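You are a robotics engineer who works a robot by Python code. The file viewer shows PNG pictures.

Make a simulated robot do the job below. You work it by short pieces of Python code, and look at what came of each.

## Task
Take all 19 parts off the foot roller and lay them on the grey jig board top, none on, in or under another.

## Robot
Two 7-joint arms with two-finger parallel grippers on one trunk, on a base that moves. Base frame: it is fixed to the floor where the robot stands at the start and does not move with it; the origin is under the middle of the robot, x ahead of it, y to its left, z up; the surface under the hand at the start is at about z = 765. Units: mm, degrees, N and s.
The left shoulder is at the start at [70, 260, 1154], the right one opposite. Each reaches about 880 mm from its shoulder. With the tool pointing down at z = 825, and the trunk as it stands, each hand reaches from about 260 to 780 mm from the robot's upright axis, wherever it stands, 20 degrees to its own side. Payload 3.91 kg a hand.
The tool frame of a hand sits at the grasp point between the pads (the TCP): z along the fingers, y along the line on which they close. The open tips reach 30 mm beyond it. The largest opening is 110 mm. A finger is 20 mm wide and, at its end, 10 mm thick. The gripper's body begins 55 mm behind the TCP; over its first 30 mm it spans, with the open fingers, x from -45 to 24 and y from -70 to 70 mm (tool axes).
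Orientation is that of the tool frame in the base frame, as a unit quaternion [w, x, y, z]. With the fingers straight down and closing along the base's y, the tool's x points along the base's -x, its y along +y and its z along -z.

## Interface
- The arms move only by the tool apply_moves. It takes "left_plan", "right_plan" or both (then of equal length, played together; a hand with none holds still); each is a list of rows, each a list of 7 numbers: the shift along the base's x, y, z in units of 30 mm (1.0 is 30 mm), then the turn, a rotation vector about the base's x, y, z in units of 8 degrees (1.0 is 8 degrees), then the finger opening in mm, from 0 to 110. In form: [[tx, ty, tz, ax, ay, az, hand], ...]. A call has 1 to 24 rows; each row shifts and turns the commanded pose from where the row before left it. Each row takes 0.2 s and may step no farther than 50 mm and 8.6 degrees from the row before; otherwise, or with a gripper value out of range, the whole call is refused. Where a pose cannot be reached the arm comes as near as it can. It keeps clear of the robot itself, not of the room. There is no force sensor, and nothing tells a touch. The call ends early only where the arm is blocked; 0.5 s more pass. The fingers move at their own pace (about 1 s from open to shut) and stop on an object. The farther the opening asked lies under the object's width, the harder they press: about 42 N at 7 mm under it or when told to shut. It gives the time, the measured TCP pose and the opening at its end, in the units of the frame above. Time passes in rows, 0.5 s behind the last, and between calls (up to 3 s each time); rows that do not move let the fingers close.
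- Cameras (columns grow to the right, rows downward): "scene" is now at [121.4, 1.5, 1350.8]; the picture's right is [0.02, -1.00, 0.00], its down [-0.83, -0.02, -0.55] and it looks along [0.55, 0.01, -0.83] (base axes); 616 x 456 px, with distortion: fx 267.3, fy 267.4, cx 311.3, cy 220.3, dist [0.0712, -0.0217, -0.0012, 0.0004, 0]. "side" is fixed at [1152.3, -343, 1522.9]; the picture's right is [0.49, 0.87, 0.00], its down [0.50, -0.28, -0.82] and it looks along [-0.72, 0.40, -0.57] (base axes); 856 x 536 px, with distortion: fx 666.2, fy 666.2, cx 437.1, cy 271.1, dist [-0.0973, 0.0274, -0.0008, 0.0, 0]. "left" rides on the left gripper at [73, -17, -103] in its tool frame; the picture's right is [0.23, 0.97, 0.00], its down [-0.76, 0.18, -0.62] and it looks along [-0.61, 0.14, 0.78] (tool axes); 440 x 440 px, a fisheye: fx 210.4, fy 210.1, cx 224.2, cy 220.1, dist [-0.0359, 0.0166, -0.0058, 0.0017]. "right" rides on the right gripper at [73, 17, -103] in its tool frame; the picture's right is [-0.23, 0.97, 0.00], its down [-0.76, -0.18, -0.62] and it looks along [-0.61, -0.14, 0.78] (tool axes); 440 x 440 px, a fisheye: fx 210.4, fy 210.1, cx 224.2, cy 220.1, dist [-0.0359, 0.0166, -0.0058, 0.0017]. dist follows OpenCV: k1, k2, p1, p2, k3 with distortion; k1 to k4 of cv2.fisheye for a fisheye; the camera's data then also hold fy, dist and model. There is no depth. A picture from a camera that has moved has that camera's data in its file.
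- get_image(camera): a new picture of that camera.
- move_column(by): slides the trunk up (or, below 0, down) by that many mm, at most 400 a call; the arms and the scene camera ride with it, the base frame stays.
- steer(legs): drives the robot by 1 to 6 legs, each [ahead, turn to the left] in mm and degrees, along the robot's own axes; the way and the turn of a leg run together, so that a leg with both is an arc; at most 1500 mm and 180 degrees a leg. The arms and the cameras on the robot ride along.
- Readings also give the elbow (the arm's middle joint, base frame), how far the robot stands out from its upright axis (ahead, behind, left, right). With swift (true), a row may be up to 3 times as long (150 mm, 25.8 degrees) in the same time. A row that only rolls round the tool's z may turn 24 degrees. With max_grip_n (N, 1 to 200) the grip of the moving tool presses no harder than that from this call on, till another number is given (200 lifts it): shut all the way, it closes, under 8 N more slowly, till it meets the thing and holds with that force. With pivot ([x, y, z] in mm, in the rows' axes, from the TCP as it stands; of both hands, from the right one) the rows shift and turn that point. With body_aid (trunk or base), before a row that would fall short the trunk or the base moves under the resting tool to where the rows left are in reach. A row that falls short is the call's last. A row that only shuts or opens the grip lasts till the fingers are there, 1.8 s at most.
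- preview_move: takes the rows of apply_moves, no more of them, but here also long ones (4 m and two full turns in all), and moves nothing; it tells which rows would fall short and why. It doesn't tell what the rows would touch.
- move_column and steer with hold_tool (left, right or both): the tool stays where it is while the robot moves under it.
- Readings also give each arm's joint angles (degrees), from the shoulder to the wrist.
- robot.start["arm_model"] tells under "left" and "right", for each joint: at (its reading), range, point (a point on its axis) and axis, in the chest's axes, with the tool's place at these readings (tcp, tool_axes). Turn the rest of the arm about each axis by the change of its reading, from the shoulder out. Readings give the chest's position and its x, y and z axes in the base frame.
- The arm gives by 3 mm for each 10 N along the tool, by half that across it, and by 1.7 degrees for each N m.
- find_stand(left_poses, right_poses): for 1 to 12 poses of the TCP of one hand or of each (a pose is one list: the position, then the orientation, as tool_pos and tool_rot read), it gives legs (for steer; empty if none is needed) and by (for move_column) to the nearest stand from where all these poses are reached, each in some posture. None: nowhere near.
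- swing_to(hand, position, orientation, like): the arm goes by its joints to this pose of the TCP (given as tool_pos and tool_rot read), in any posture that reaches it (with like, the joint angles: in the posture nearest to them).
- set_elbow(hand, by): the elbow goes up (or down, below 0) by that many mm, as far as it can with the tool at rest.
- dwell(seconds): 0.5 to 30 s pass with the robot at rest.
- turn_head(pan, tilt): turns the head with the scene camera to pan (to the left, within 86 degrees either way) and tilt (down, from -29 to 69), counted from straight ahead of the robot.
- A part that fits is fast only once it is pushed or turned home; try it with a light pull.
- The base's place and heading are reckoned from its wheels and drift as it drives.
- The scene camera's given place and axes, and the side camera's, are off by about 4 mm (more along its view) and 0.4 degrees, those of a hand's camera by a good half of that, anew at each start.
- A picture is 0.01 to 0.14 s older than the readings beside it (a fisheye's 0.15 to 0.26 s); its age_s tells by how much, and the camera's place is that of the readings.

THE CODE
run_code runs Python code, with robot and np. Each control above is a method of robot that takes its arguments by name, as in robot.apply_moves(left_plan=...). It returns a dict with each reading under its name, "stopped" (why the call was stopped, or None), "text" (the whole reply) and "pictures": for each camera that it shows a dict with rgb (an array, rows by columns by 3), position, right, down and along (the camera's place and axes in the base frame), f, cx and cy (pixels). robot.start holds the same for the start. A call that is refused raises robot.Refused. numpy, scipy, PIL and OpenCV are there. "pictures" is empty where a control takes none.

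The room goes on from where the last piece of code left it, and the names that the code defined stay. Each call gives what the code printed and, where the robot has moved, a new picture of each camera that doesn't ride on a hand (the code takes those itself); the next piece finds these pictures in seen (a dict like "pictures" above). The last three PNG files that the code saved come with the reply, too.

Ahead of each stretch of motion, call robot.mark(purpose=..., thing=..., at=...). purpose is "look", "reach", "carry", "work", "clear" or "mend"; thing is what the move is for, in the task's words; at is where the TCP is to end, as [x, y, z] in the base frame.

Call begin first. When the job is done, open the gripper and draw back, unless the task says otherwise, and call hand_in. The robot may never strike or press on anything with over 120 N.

Request:
begin()

```text
The code runs in /workdir/runs/start0.
t: 0.0
left_tool_pos: [371.9, 107.5, 1192.1]
left_tool_rot: [0.0, 0.0, 1.0, 0.001]
left_gripper_width: 110.1
left_joint angles: [143.4, 18.7, -96.7, 116.2, -74.9, 49.9, -168.6]
left_elbow: [292.7, 354.1, 1445.6]
right_tool_pos: [349.9, -165.1, 1207.0]
right_tool_rot: [0.001, 0.001, 1.0, 0.001]
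right_gripper_width: 109.9
right_joint angles: [143.4, 27.5, -90.3, 121.9, -83.6, 52.8, -172.5]
right_elbow: [279.4, -407.4, 1434.6]
trunk travel left (down, up): [-664.0, 276.0]
robot x, y, heading: [-1.4, 4.5, -0.1]
stands out: [421.0, 284.0, 413.0, 468.0]
chest position: [0.3, 0.1, 1153.3]
chest axes: [[1.0, 0.0, -0.0001], [0.0, 1.0, 0.0], [0.0001, 0.0, 1.0]]
head pan, tilt: [1.3, 56.5]
at 0 s; pictures: scene, side
```

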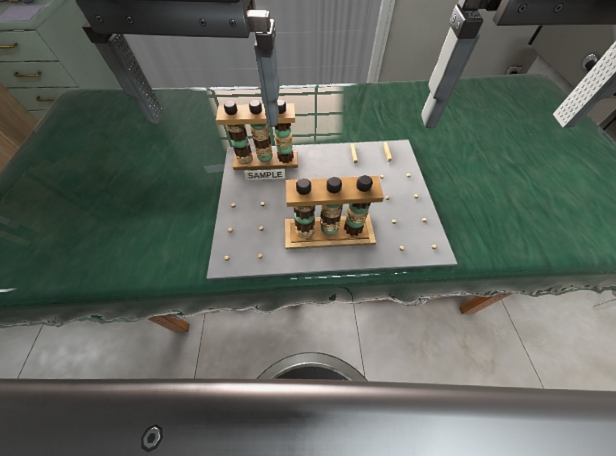

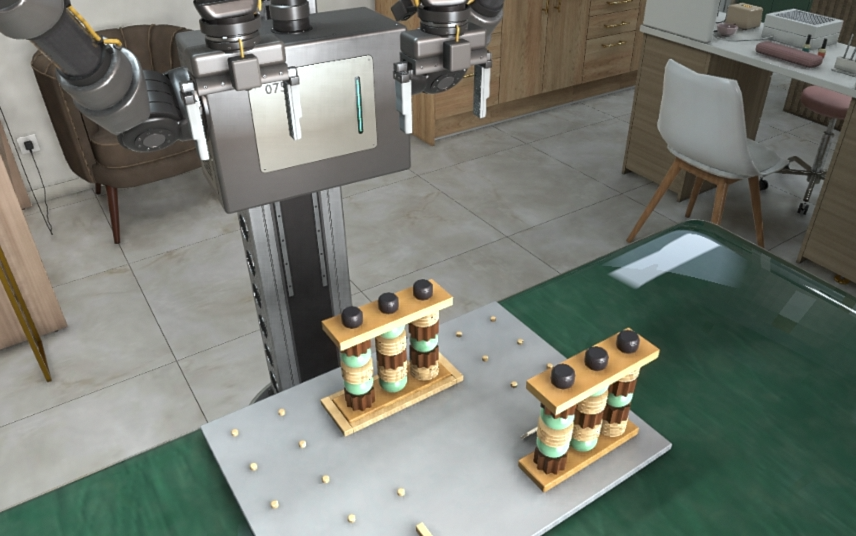

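```python
import numpy as np, cv2, json
from PIL import Image
print(robot.start.keys())
for k,v in robot.start.items():
    if k not in('pictures',): print(k, v)
P=robot.start['pictures']
for k,v in P.items():
    print(k,{a:b for a,b in v.items() if a!='rgb'})
def crop(p,box,s,fn):
    im=Image.fromarray(p['rgb']).crop(box); im=im.resize((im.width*s,im.height*s),Image.LANCZOS); im.save(fn)
crop(P['scene'],(190,80,470,290),4,'a.png')
crop(P['side'],(190,260,690,536),3,'b.png')
L=robot.get_image(camera='left');R=robot.get_image(camera='right')
print(L.keys())
l=L['pictures']['left'];r=R['pictures']['right']
Image.fromarray(np.hstack([l['rgb'],r['rgb']])).resize((1760,880),Image.LANCZOS).save('c.png')
print({a:b for a,b in l.items() if a!='rgb'})
```

```text
dict_keys(['stopped', 'text', 't', 'left_tool_pos', 'left_tool_rot', 'left_gripper_width', 'left_joint angles', 'left_elbow', 'right_tool_pos', 'right_tool_rot', 'right_gripper_width', 'right_joint angles', 'right_elbow', 'trunk travel left (down, up)', 'robot x, y, heading', 'stands out', 'chest position', 'chest axes', 'head pan, tilt', 'pictures', 'arm_model'])
stopped None
text t: 0.0
left_tool_pos: [371.9, 107.5, 1192.1]
left_tool_rot: [0.0, 0.0, 1.0, 0.001]
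left_gripper_width: 110.1
left_joint angles: [143.4, 18.7, -96.7, 116.2, -74.9, 49.9, -168.6]
left_elbow: [292.7, 354.1, 1445.6]
right_tool_pos: [349.9, -165.1, 1207.0]
right_tool_rot: [0.001, 0.001, 1.0, 0.001]
right_gripper_width: 109.9
right_joint angles: [143.4, 27.5, -90.3, 121.9, -83.6, 52.8, -172.5]
right_elbow: [279.4, -407.4, 1434.6]
trunk travel left (down, up): [-664.0, 276.0]
robot x, y, heading: [-1.4, 4.5, -0.1]
stands out: [421.0, 284.0, 413.0, 468.0]
chest position: [0.3, 0.1, 1153.3]
chest axes: [[1.0, 0.0, -0.0001], [0.0, 1.0, 0.0], [0.0001, 0.0, 1.0]]
head pan, tilt: [1.3, 56.5]
t 0.0
left_tool_pos [371.9, 107.5, 1192.1]
left_tool_rot [0.0, 0.0, 1.0, 0.001]
left_gripper_width 110.1
left_joint angles [143.4, 18.7, -96.7, 116.2, -74.9, 49.9, -168.6]
left_elbow [292.7, 354.1, 1445.6]
right_tool_pos [349.9, -165.1, 1207.0]
right_tool_rot [0.001, 0.001, 1.0, 0.001]
right_gripper_width 109.9
right_joint angles [143.4, 27.5, -90.3, 121.9, -83.6, 52.8, -172.5]
right_elbow [279.4, -407.4, 1434.6]
trunk travel left (down, up) [-664.0, 276.0]
robot x, y, heading [-1.4, 4.5, -0.1]
stands out [421.0, 284.0, 413.0, 468.0]
chest position [0.3, 0.1, 1153.3]
chest axes [[1.0, 0.0, -0.0001], [0.0, 1.0, 0.0], [0.0001, 0.0, 1.0]]
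head pan, tilt [1.3, 56.5]
arm_model {'left': {'at': [143.39, 18.72, -96.69, 116.18, -74.85, 49.87, -168.61], 'range': [[-66.0, 170.0], [-23.0, 147.0], [-147.0, 147.0], [2.0, 144.0], [-84.0, 84.0], [-115.0, 115.0], [-172.0, 172.0]], 'point': [[69.8, 187.8, 0.1], [69.8, 260.2, 0.1], [134.0, 296.6, 86.4], [292.3, 352.5, 293.6], [313.2, 119.8, 278.3], [371.3, 108.1, 228.3], [371.3, 108.0, 173.3]], 'axis': [[0.0, -1.0, 0.0], [-0.8028, 0.0, 0.5963], [-0.5647, -0.321, -0.7603], [0.775, 0.1103, -0.6222], [-0.6319, 0.127, -0.7646], [0.1974, 0.9803, -0.0003], [0.0, 0.0003, 1.0]], 'slides': [False, False, False, False, False, False, False], 'tcp': [371.3, 108.0, 38.3], 'tool_axes': [[-1.0, -0.0002, 0.0], [-0.0002, 1.0, -0.0003], [0.0, -0.0003, -1.0]]}, 'right': {'at': [143.39, 27.5, -90.33, 121.91, -83.65, 52.85, -172.46], 'range': [[-66.0, 170.0], [-23.0, 147.0], [-147.0, 147.0], [2.0, 144.0], [-84.0, 84.0], [-115.0, 115.0], [-172.0, 172.0]], 'point': [[69.8, -187.8, 0.1], [69.8, -260.1, 0.1], [129.9, -312.5, 80.9], [278.7, -407.3, 280.9], [287.5, -173.5, 290.7], [348.8, -165.4, 244.0], [349.0, -165.2, 189.0]], 'axis': [[0.0, -1.0, 0.0], [0.8027, 0.0, -0.5963], [0.529, -0.4617, 0.7121], [-0.8012, 0.0051, 0.5984], [0.597, 0.0769, 0.7986], [-0.1303, 0.9915, 0.0019], [0.0023, 0.0023, -1.0]], 'slides': [False, False, False, False, False, False, False], 'tcp': [349.3, -164.9, 54.0], 'tool_axes': [[-1.0, 0.001, -0.0023], [0.001, 1.0, 0.0023], [0.0023, 0.0023, -1.0]]}}
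scene {'position': array([ 121.4,    1.5, 1350.8]), 'right': array([ 0.0219, -0.9998,  0.    ]), 'down': array([-0.8335, -0.0182, -0.5523]), 'along': array([ 0.5521,  0.0121, -0.8337]), 'f': 267.3, 'cx': 311.3, 'cy': 220.3, 'fy': 267.4, 'dist': array([ 0.0712, -0.0217, -0.0012,  0.0004,  0.    ]), 'model': 'radial', 'age_s': 0.043}
right {'position': array([ 277.8, -149.3, 1309.6]), 'right': array([0.2295, 0.9733, 0.0031]), 'down': array([ 0.7608, -0.1815,  0.6231]), 'along': array([ 0.6071, -0.1407, -0.7821]), 'f': 210.4, 'cx': 224.2, 'cy': 220.1, 'fy': 210.1, 'dist': array([-0.0359,  0.0166, -0.0058,  0.0017]), 'model': 'fisheye', 'age_s': 0.224}
left {'position': array([ 299.5,   89.6, 1294.6]), 'right': array([-2.275e-01,  9.738e-01,  7.000e-04]), 'down': array([0.7625, 0.1777, 0.6221]), 'along': array([ 0.6056,  0.1421, -0.7831]), 'f': 210.4, 'cx': 224.2, 'cy': 220.1, 'fy': 210.1, 'dist': array([-0.0359,  0.0166, -0.0058,  0.0017]), 'model': 'fisheye', 'age_s': 0.201}
side {'position': array([1152.3, -343. , 1522.9]), 'right': array([0.4877, 0.873 , 0.    ]), 'down': array([ 0.4972, -0.2778, -0.822 ]), 'along': array([-0.7176,  0.4009, -0.5695]), 'f': 666.2, 'cx': 437.1, 'cy': 271.1, 'fy': 666.2, 'dist': array([-0.0973,  0.0274, -0.0008,  0.    ,  0.    ]), 'model': 'radial', 'age_s': 0.054}
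dict_keys(['stopped', 'text', 'taken', 'pictures'])
{'position': array([ 299.5,   89.6, 1294.6]), 'right': array([-2.275e-01,  9.738e-01,  7.000e-04]), 'down': array([0.7625, 0.1777, 0.6221]), 'along': array([ 0.6056,  0.1421, -0.7831]), 'f': 210.4, 'cx': 224.2, 'cy': 220.1, 'fy': 210.1, 'dist': array([-0.0359,  0.0166, -0.0058,  0.0017]), 'model': 'fisheye', 'age_s': 0.201}
at 0 s; pictures: a.png, b.png, c.png
```

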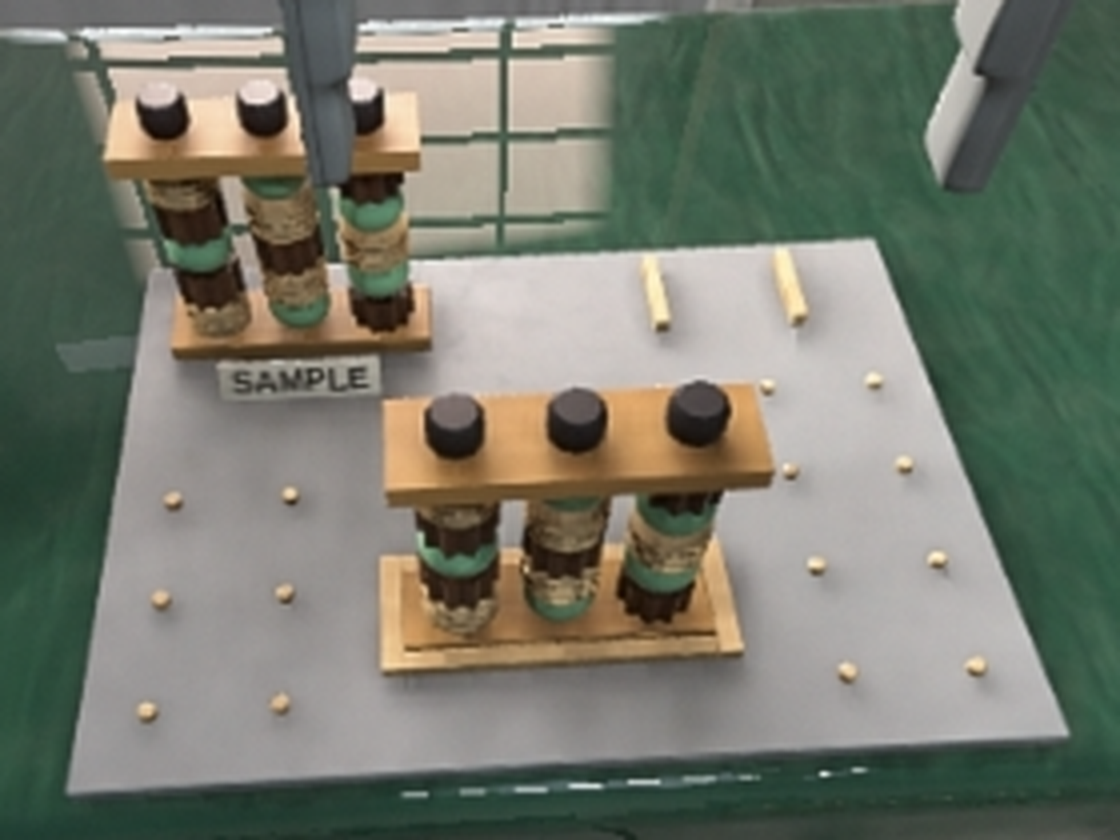

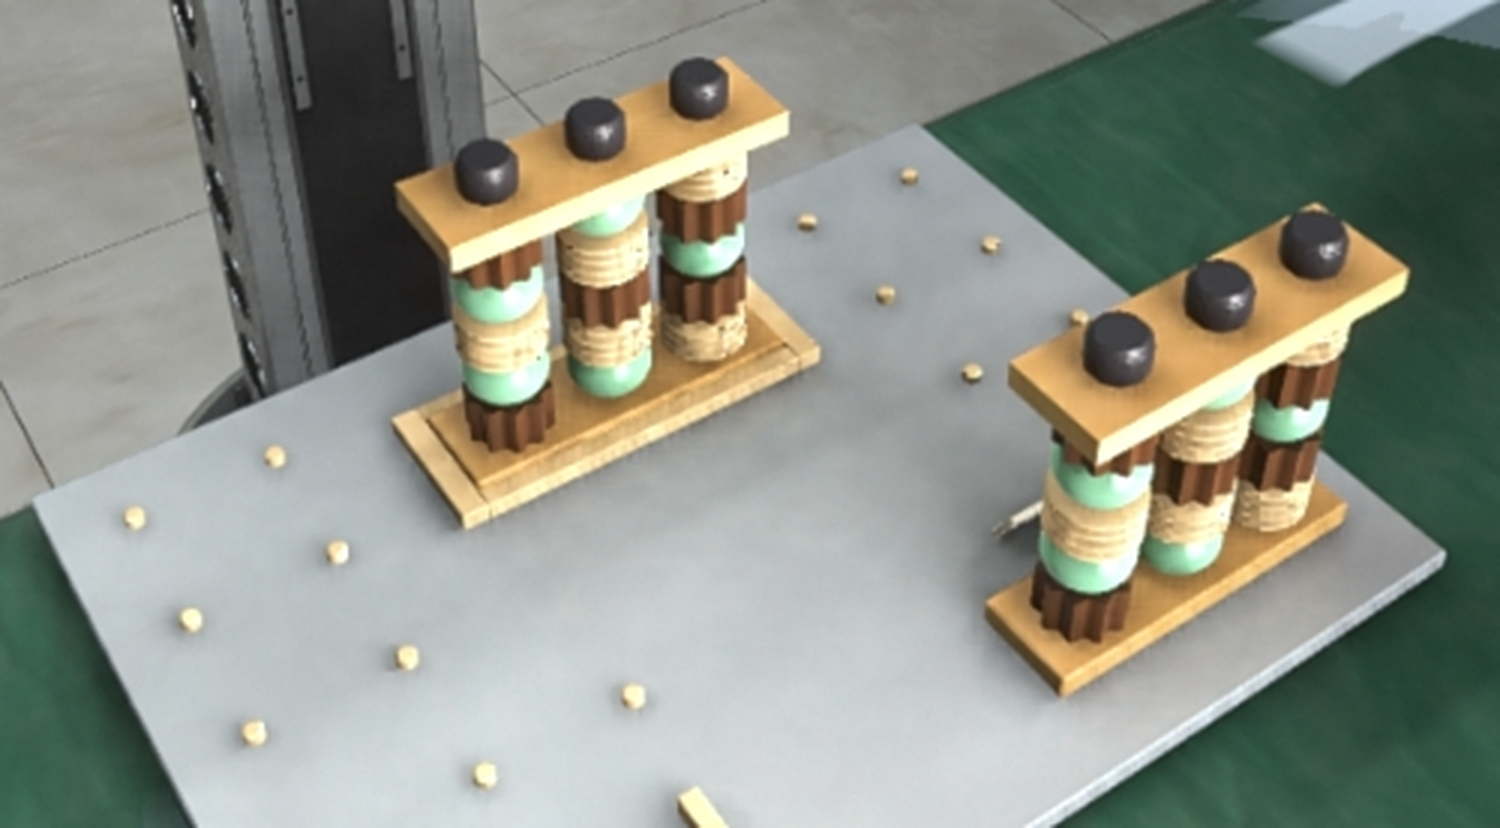

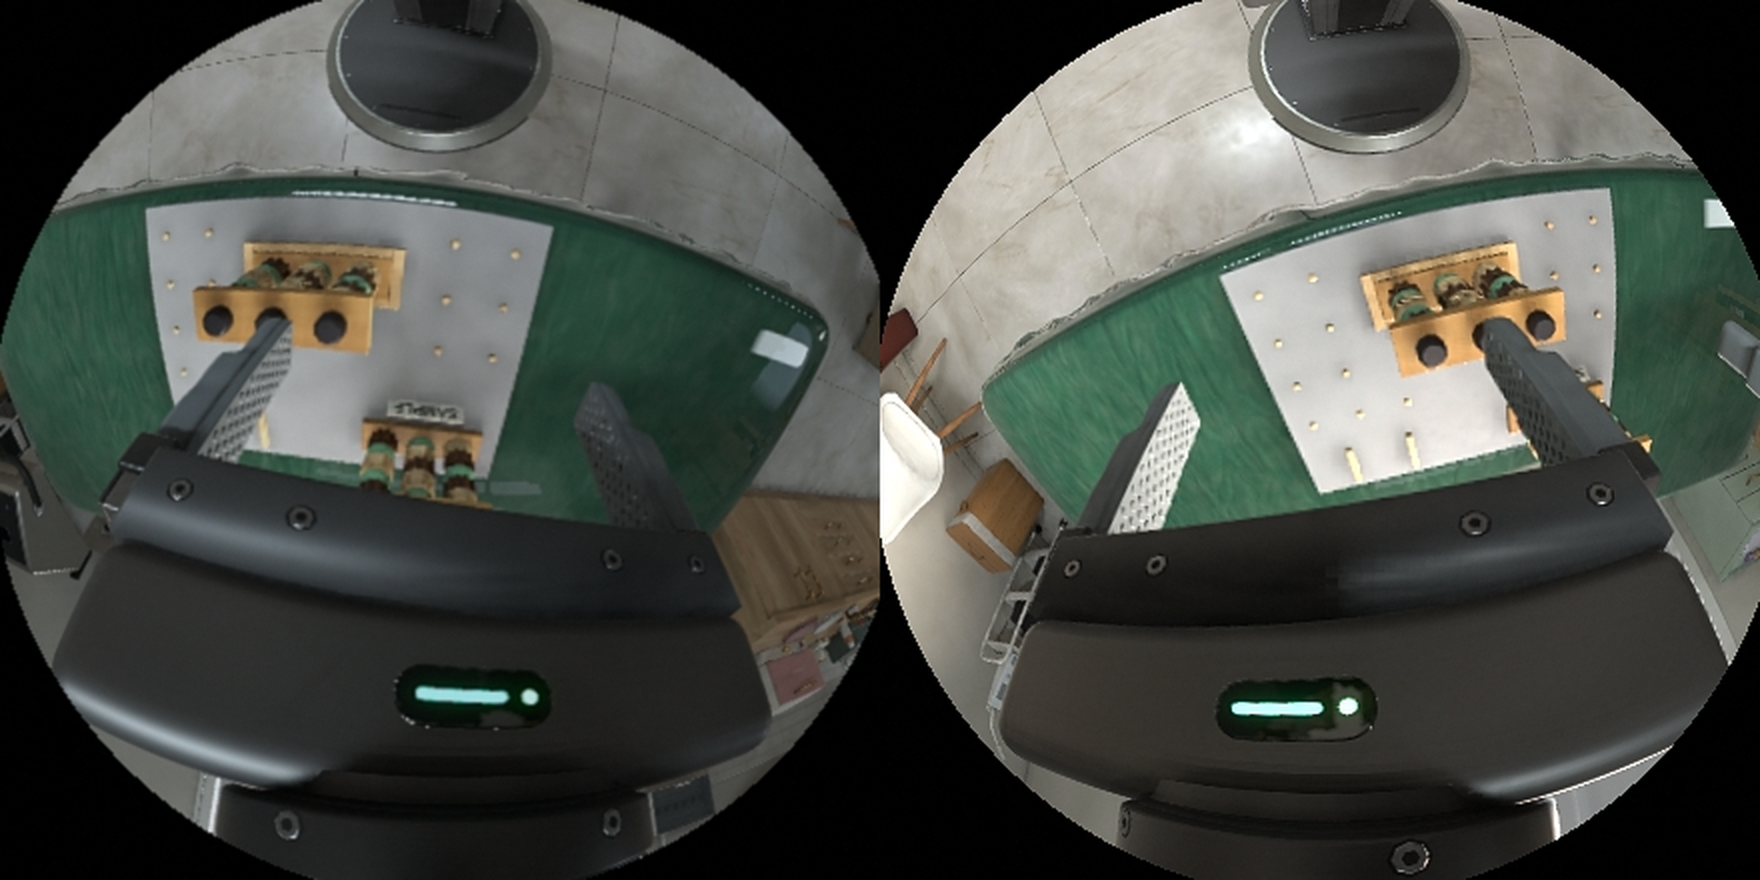

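```python
from scipy.optimize import least_squares
from scipy.spatial.transform import Rotation as Rot
def Rcam(c): return np.array([c['right'],c['down'],c['along']],float)
def proj(c,X):
    X=np.atleast_2d(np.array(X,float)); q=(X-c['position'])@Rcam(c).T
    d=c['dist']
    if c['model']=='fisheye':
        r=np.hypot(q[:,0],q[:,1]); th=np.arctan2(r,q[:,2])
        td=th*(1+d[0]*th**2+d[1]*th**4+d[2]*th**6+d[3]*th**8)
        s=td/np.maximum(r,1e-9); x=q[:,0]*s;y=q[:,1]*s
    else:
        a=q[:,0]/q[:,2];b=q[:,1]/q[:,2];r2=a*a+b*b
        k=1+d[0]*r2+d[1]*r2**2+d[4]*r2**3
        x=a*k+2*d[2]*a*b+d[3]*(r2+2*a*a); y=b*k+d[2]*(r2+2*b*b)+2*d[3]*a*b
    return np.c_[c['f']*x+c['cx'],c['fy']*y+c['cy']]
def ray(c,uv):
    K=np.array([[c['f'],0,c['cx']],[0,c['fy'],c['cy']],[0,0,1]])
    p=np.array(uv,float).reshape(-1,1,2)
    if c['model']=='fisheye':
        n=cv2.fisheye.undistortPoints(p,K,np.array(c['dist'],float).reshape(4,1))
    else: n=cv2.undistortPoints(p,K,np.array(c['dist'],float))
    n=n.reshape(-1,2); v=np.c_[n,np.ones(len(n))]@Rcam(c)
    return v/np.linalg.norm(v,axis=1)[:,None]
def onz(c,uv,z):
    v=ray(c,uv); t=(z-c['position'][2])/v[:,2]
    return c['position']+v*t[:,None]
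def tri(obs):
    A=np.zeros((3,3));b=np.zeros(3)
    for c,uv in obs:
        v=ray(c,uv)[0];M=np.eye(3)-np.outer(v,v);A+=M;b+=M@c['position']
    X=np.linalg.solve(A,b)
    return X,[np.round(proj(c,X)[0]-uv,1) for c,uv in obs]
def zoom(p,box,s,fn=None,grid=10,pts=None,gamma=1.0):
    x0,y0,x1,y1=box
    im=p['rgb'][y0:y1,x0:x1]
    if gamma!=1: im=(255*(im/255.)**gamma).astype(np.uint8)
    im=cv2.resize(im,None,fx=s,fy=s,interpolation=cv2.INTER_CUBIC).copy()
    if grid:
        for x in range((x0//grid+1)*grid,x1,grid):
            X=int((x-x0+.5)*s); cv2.line(im,(X,0),(X,8),(255,255,0),1); cv2.putText(im,str(x),(X-12,20),0,.38,(255,255,0),1)
        for y in range((y0//grid+1)*grid,y1,grid):
            Y=int((y-y0+.5)*s); cv2.line(im,(0,Y),(8,Y),(255,255,0),1); cv2.putText(im,str(y),(10,Y+4),0,.38,(255,255,0),1)
    if pts is not None:
        for u,v in pts:
            cv2.circle(im,(int(round((u-x0+.5)*s-.5)),int(round((v-y0+.5)*s-.5))),1,(255,0,0),-1)
    if fn: Image.fromarray(im).save(fn)
    return im
S0,D0,L0,R0=P['scene'],P['side'],l,r
# board corners from crops
def a2s(x,y): return (190+(x+.5)/4-.5,80+(y+.5)/4-.5)
def b2d(x,y): return (190+(x+.5)/3-.5,260+(y+.5)/3-.5)
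def cl(x,y): return ((x+.5)/2-.5,(y+.5)/2-.5)
def cr(x,y): return ((x-880+.5)/2-.5,(y+.5)/2-.5)
pts={'b_nl':[(S0,a2s(68,793)),(D0,b2d(917,124)),(L0,cl(553,227)),(R0,cr(1610,188))],
'b_nr':[(S0,a2s(1069,735)),(D0,b2d(34,498)),(L0,cl(146,209)),(R0,cr(1221,276))],
'b_fl':[(S0,a2s(148,270)),(D0,b2d(1446,553))],
'b_fr':[(S0,a2s(874,238)),(R0,cr(1321,493))],
'capL':[(S0,a2s(455,412)),(D0,b2d(698,74)),(L0,cl(330,329)),(R0,cr(1544,328))],
'capM':[(S0,a2s(577,406)),(D0,b2d(595,113))],
'capR':[(S0,a2s(700,400)),(D0,b2d(486,156)),(L0,cl(214,324)),(R0,cr(1431,353))],
'rail_nl':[(S0,a2s(386,491)),(D0,b2d(724,58))],
'rail_nr':[(S0,a2s(774,472)),(D0,b2d(396,186))],
'rail_fl':[(S0,a2s(384,402)),(D0,b2d(789,112))],
'rail_fr':[(S0,a2s(755,384)),(D0,b2d(451,251))],
'pegL1':[(S0,a2s(147,711)),(D0,b2d(909,175)),(L0,cl(515,255)),(R0,cr(1592,220))],
'pegR1':[(S0,a2s(976,665)),(D0,b2d(134,517)),(L0,cl(166,237)),(R0,cr(1259,296))],
}
for k,o in pts.items():
    X,e=tri(o);print(k,X.round(1),e)
zoom(S0,(275,165,395,260),10,'a.png')
zoom(D0,(310,270,480,440),7,'b.png')
```

```text
b_nl [344.1 236.2 774.2] [array([ 2.2, -0.3]), array([ 1.7, -1.6]), array([ 1.6, -0. ]), array([-1.2, -0.1])]
b_nr [ 390.8 -323.4  775.5] [array([-1.1,  0.1]), array([-0.6, -0.9]), array([ 0.7, -0.3]), array([-1.,  1.])]
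b_fl [762.1 271.5 777.3] [array([1.8, 1.2]), array([ 3.4, -2.5])]
b_fr [ 790.8 -281.1  794.9] [array([0.4, 0.7]), array([0.5, 0.5])]
capL [460.8  21.7 961.7] [array([1.2, 1.9]), array([ 1.7, -2. ]), array([0.7, 1.1]), array([-1. ,  0.6])]
capM [468.9 -36.9 962.3] [array([1.4, 0.5]), array([ 1.9, -0.5])]
capR [470.9 -95.2 961.6] [array([1. , 1.8]), array([ 0.5, -1.2]), array([0.9, 0.3]), array([-0.1,  1.6])]
rail_nl [431.6  53.1 940.4] [array([1.8, 0.8]), array([ 2.4, -1. ])]
rail_nr [ 448.4 -131.8  940.5] [array([0.7, 0.2]), array([ 0.9, -0.1])]
rail_fl [487.4  58.3 941.2] [array([1.7, 0.8]), array([ 2.3, -1.1])]
rail_fr [ 504.6 -128.1  941.9] [array([0.3, 0.1]), array([ 0.5, -0.1])]
pegL1 [391.9 198.9 780.5] [array([ 2.8, -0.2]), array([ 1.8, -1.1]), array([ 1.5, -0.5]), array([-0.3,  0. ])]
pegR1 [ 432.2 -281.4  779.8] [array([-0.4,  0.2]), array([ 0.4, -0.6]), array([ 0.6, -0.5]), array([-0.9,  1.1])]
at 0 s; pictures: a.png, b.png
```

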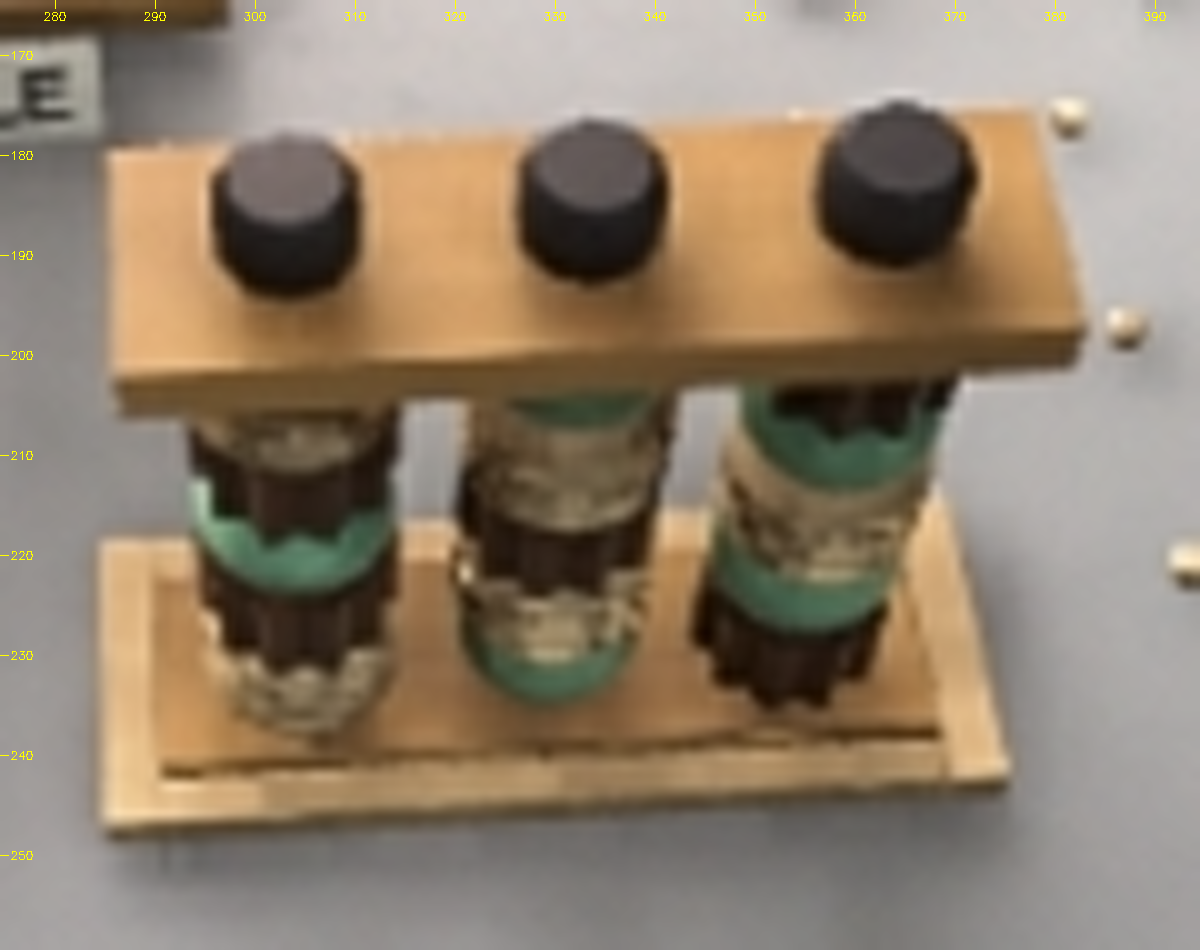

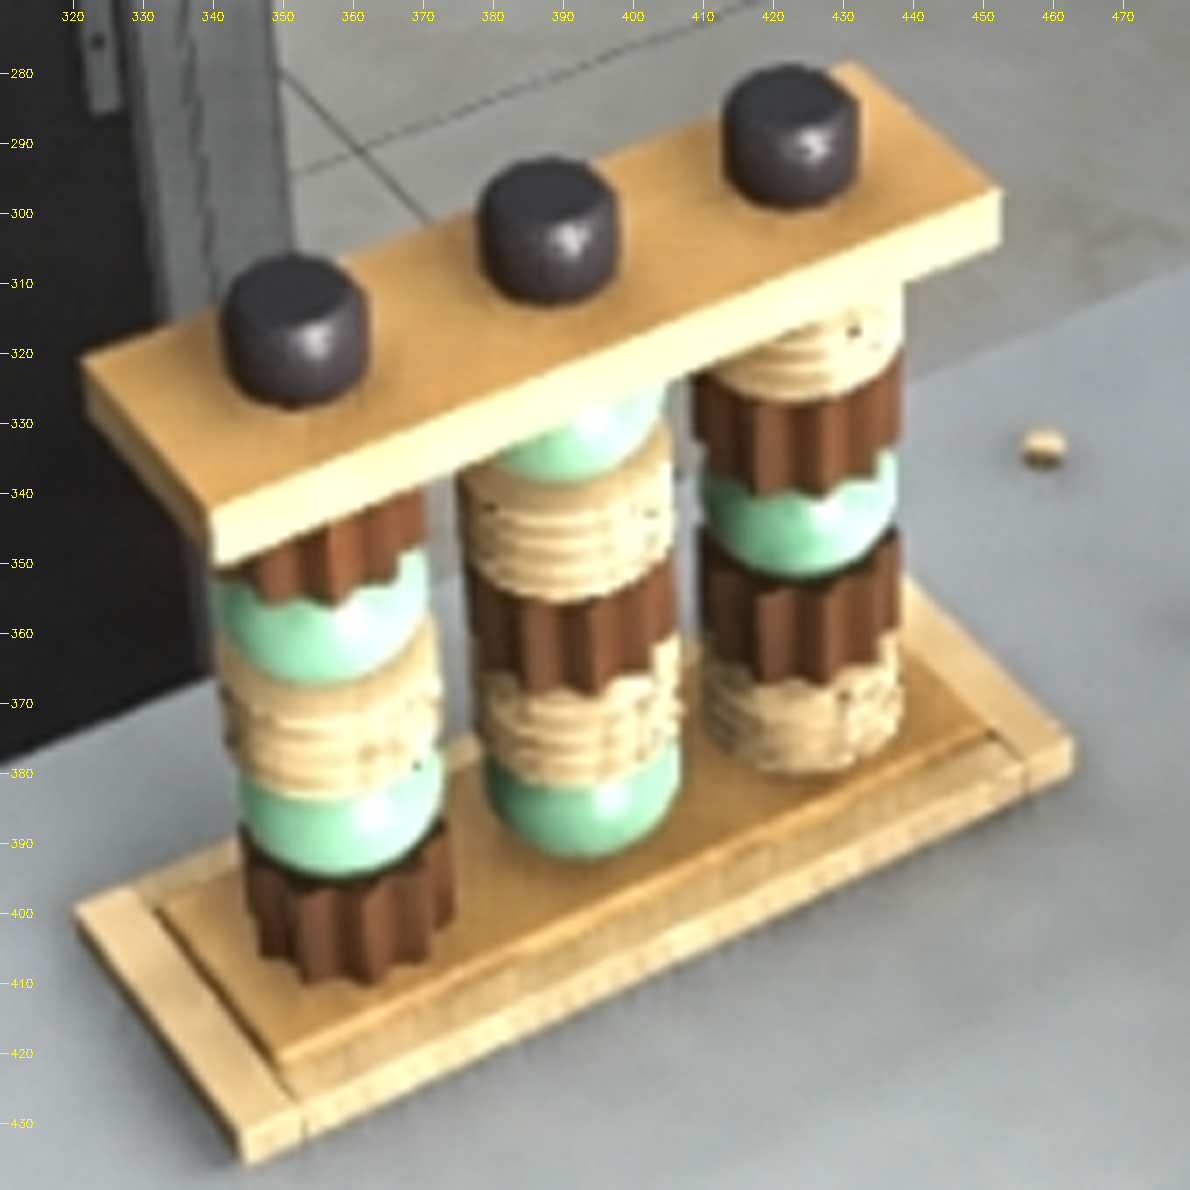

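```python
zoom(L0,(65,85,285,255),6,'a.png')
zoom(R0,(160,85,390,255),6,'b.png')
zoom(S0,(195,90,465,285),5,'c.png')
```

```text
at 0 s; pictures: a.png, b.png, c.png
```

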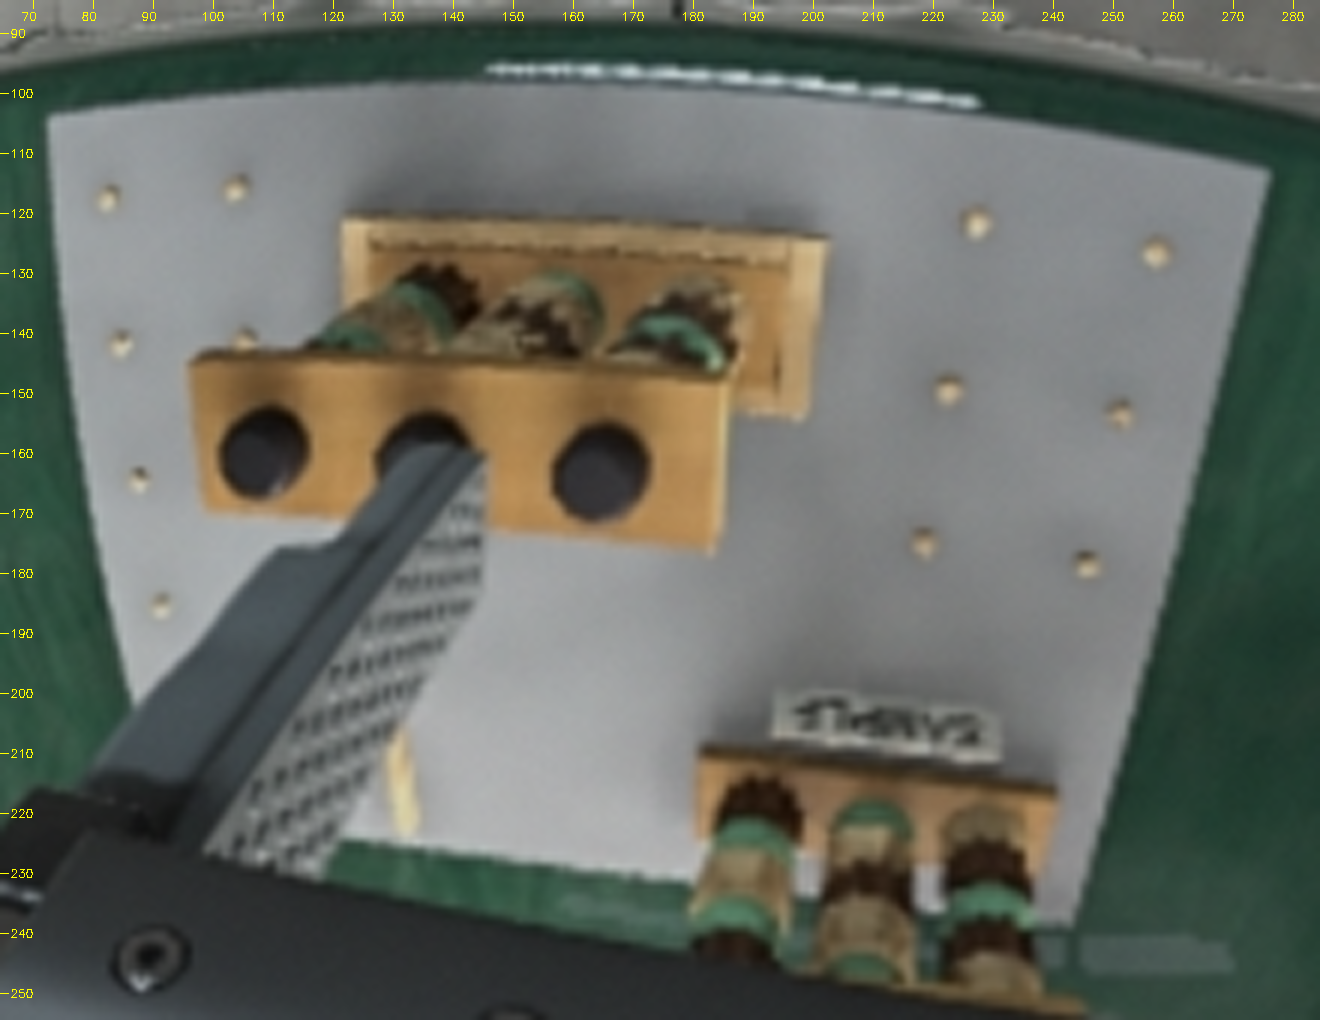

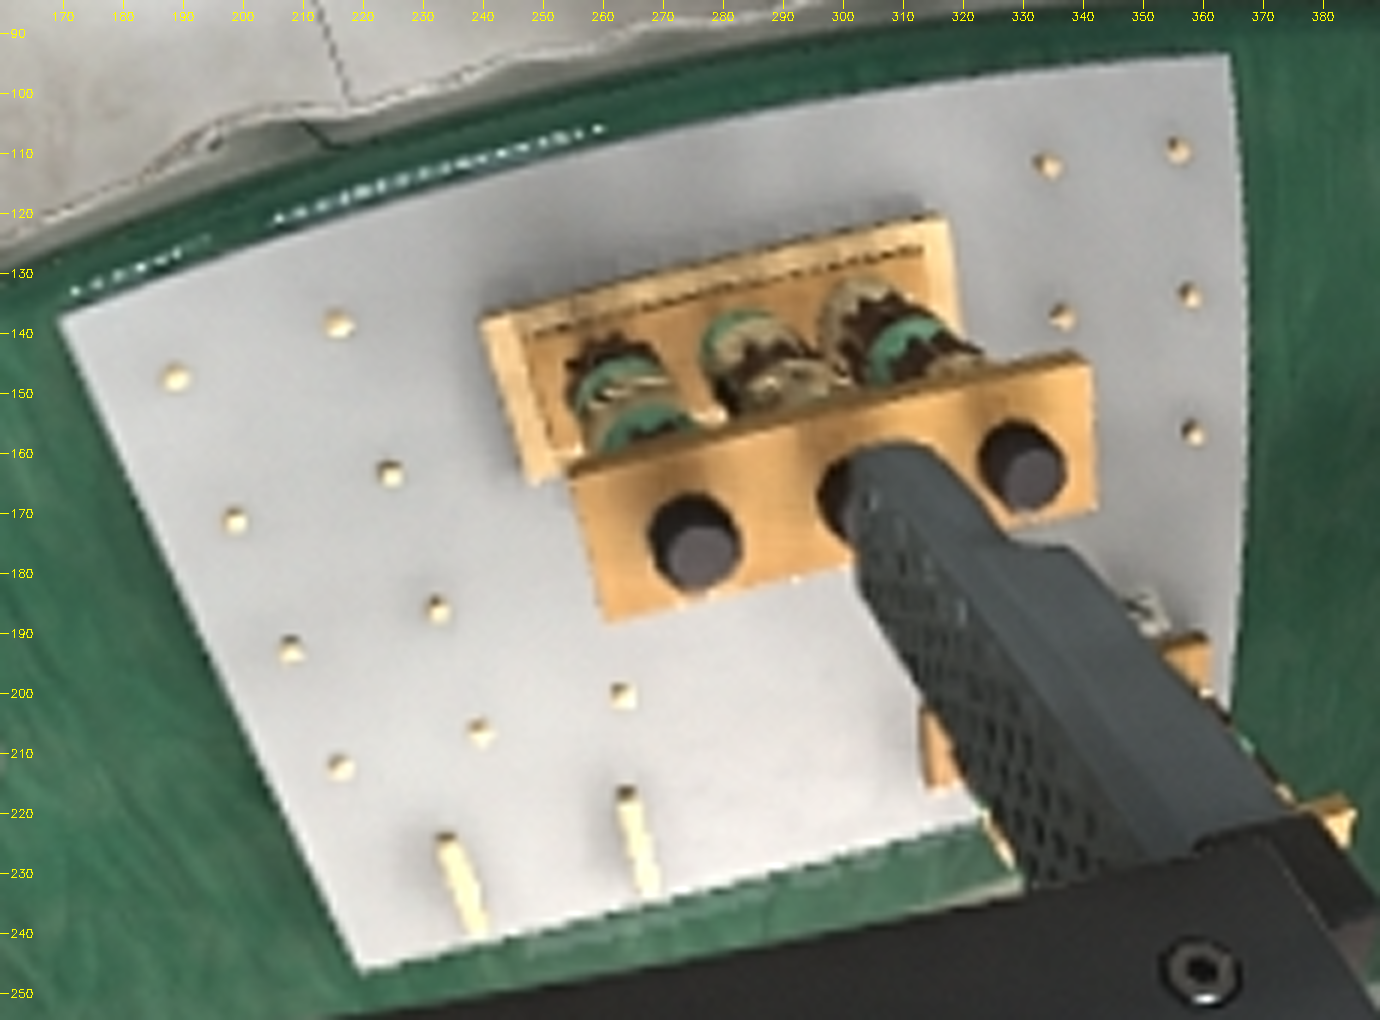

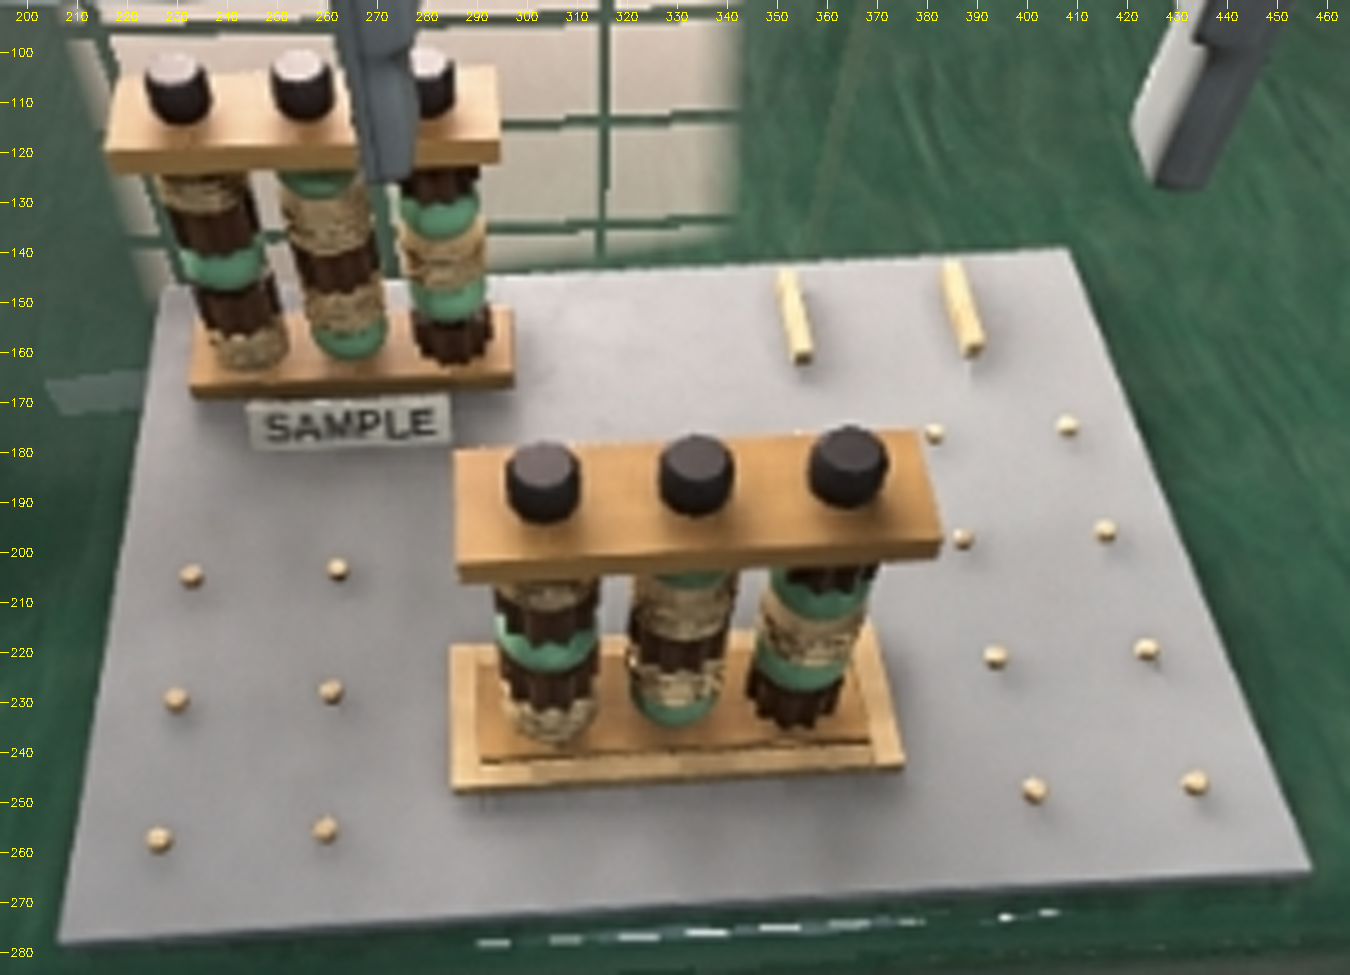

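```python
zoom(S0,(80,0,616,140),3,'a.png',grid=20)
zoom(D0,(170,40,510,180),4,'b.png',grid=20)
zoom(D0,(190,290,690,536),3,'c.png',grid=20)
```

```text
at 0 s; pictures: a.png, b.png, c.png
```

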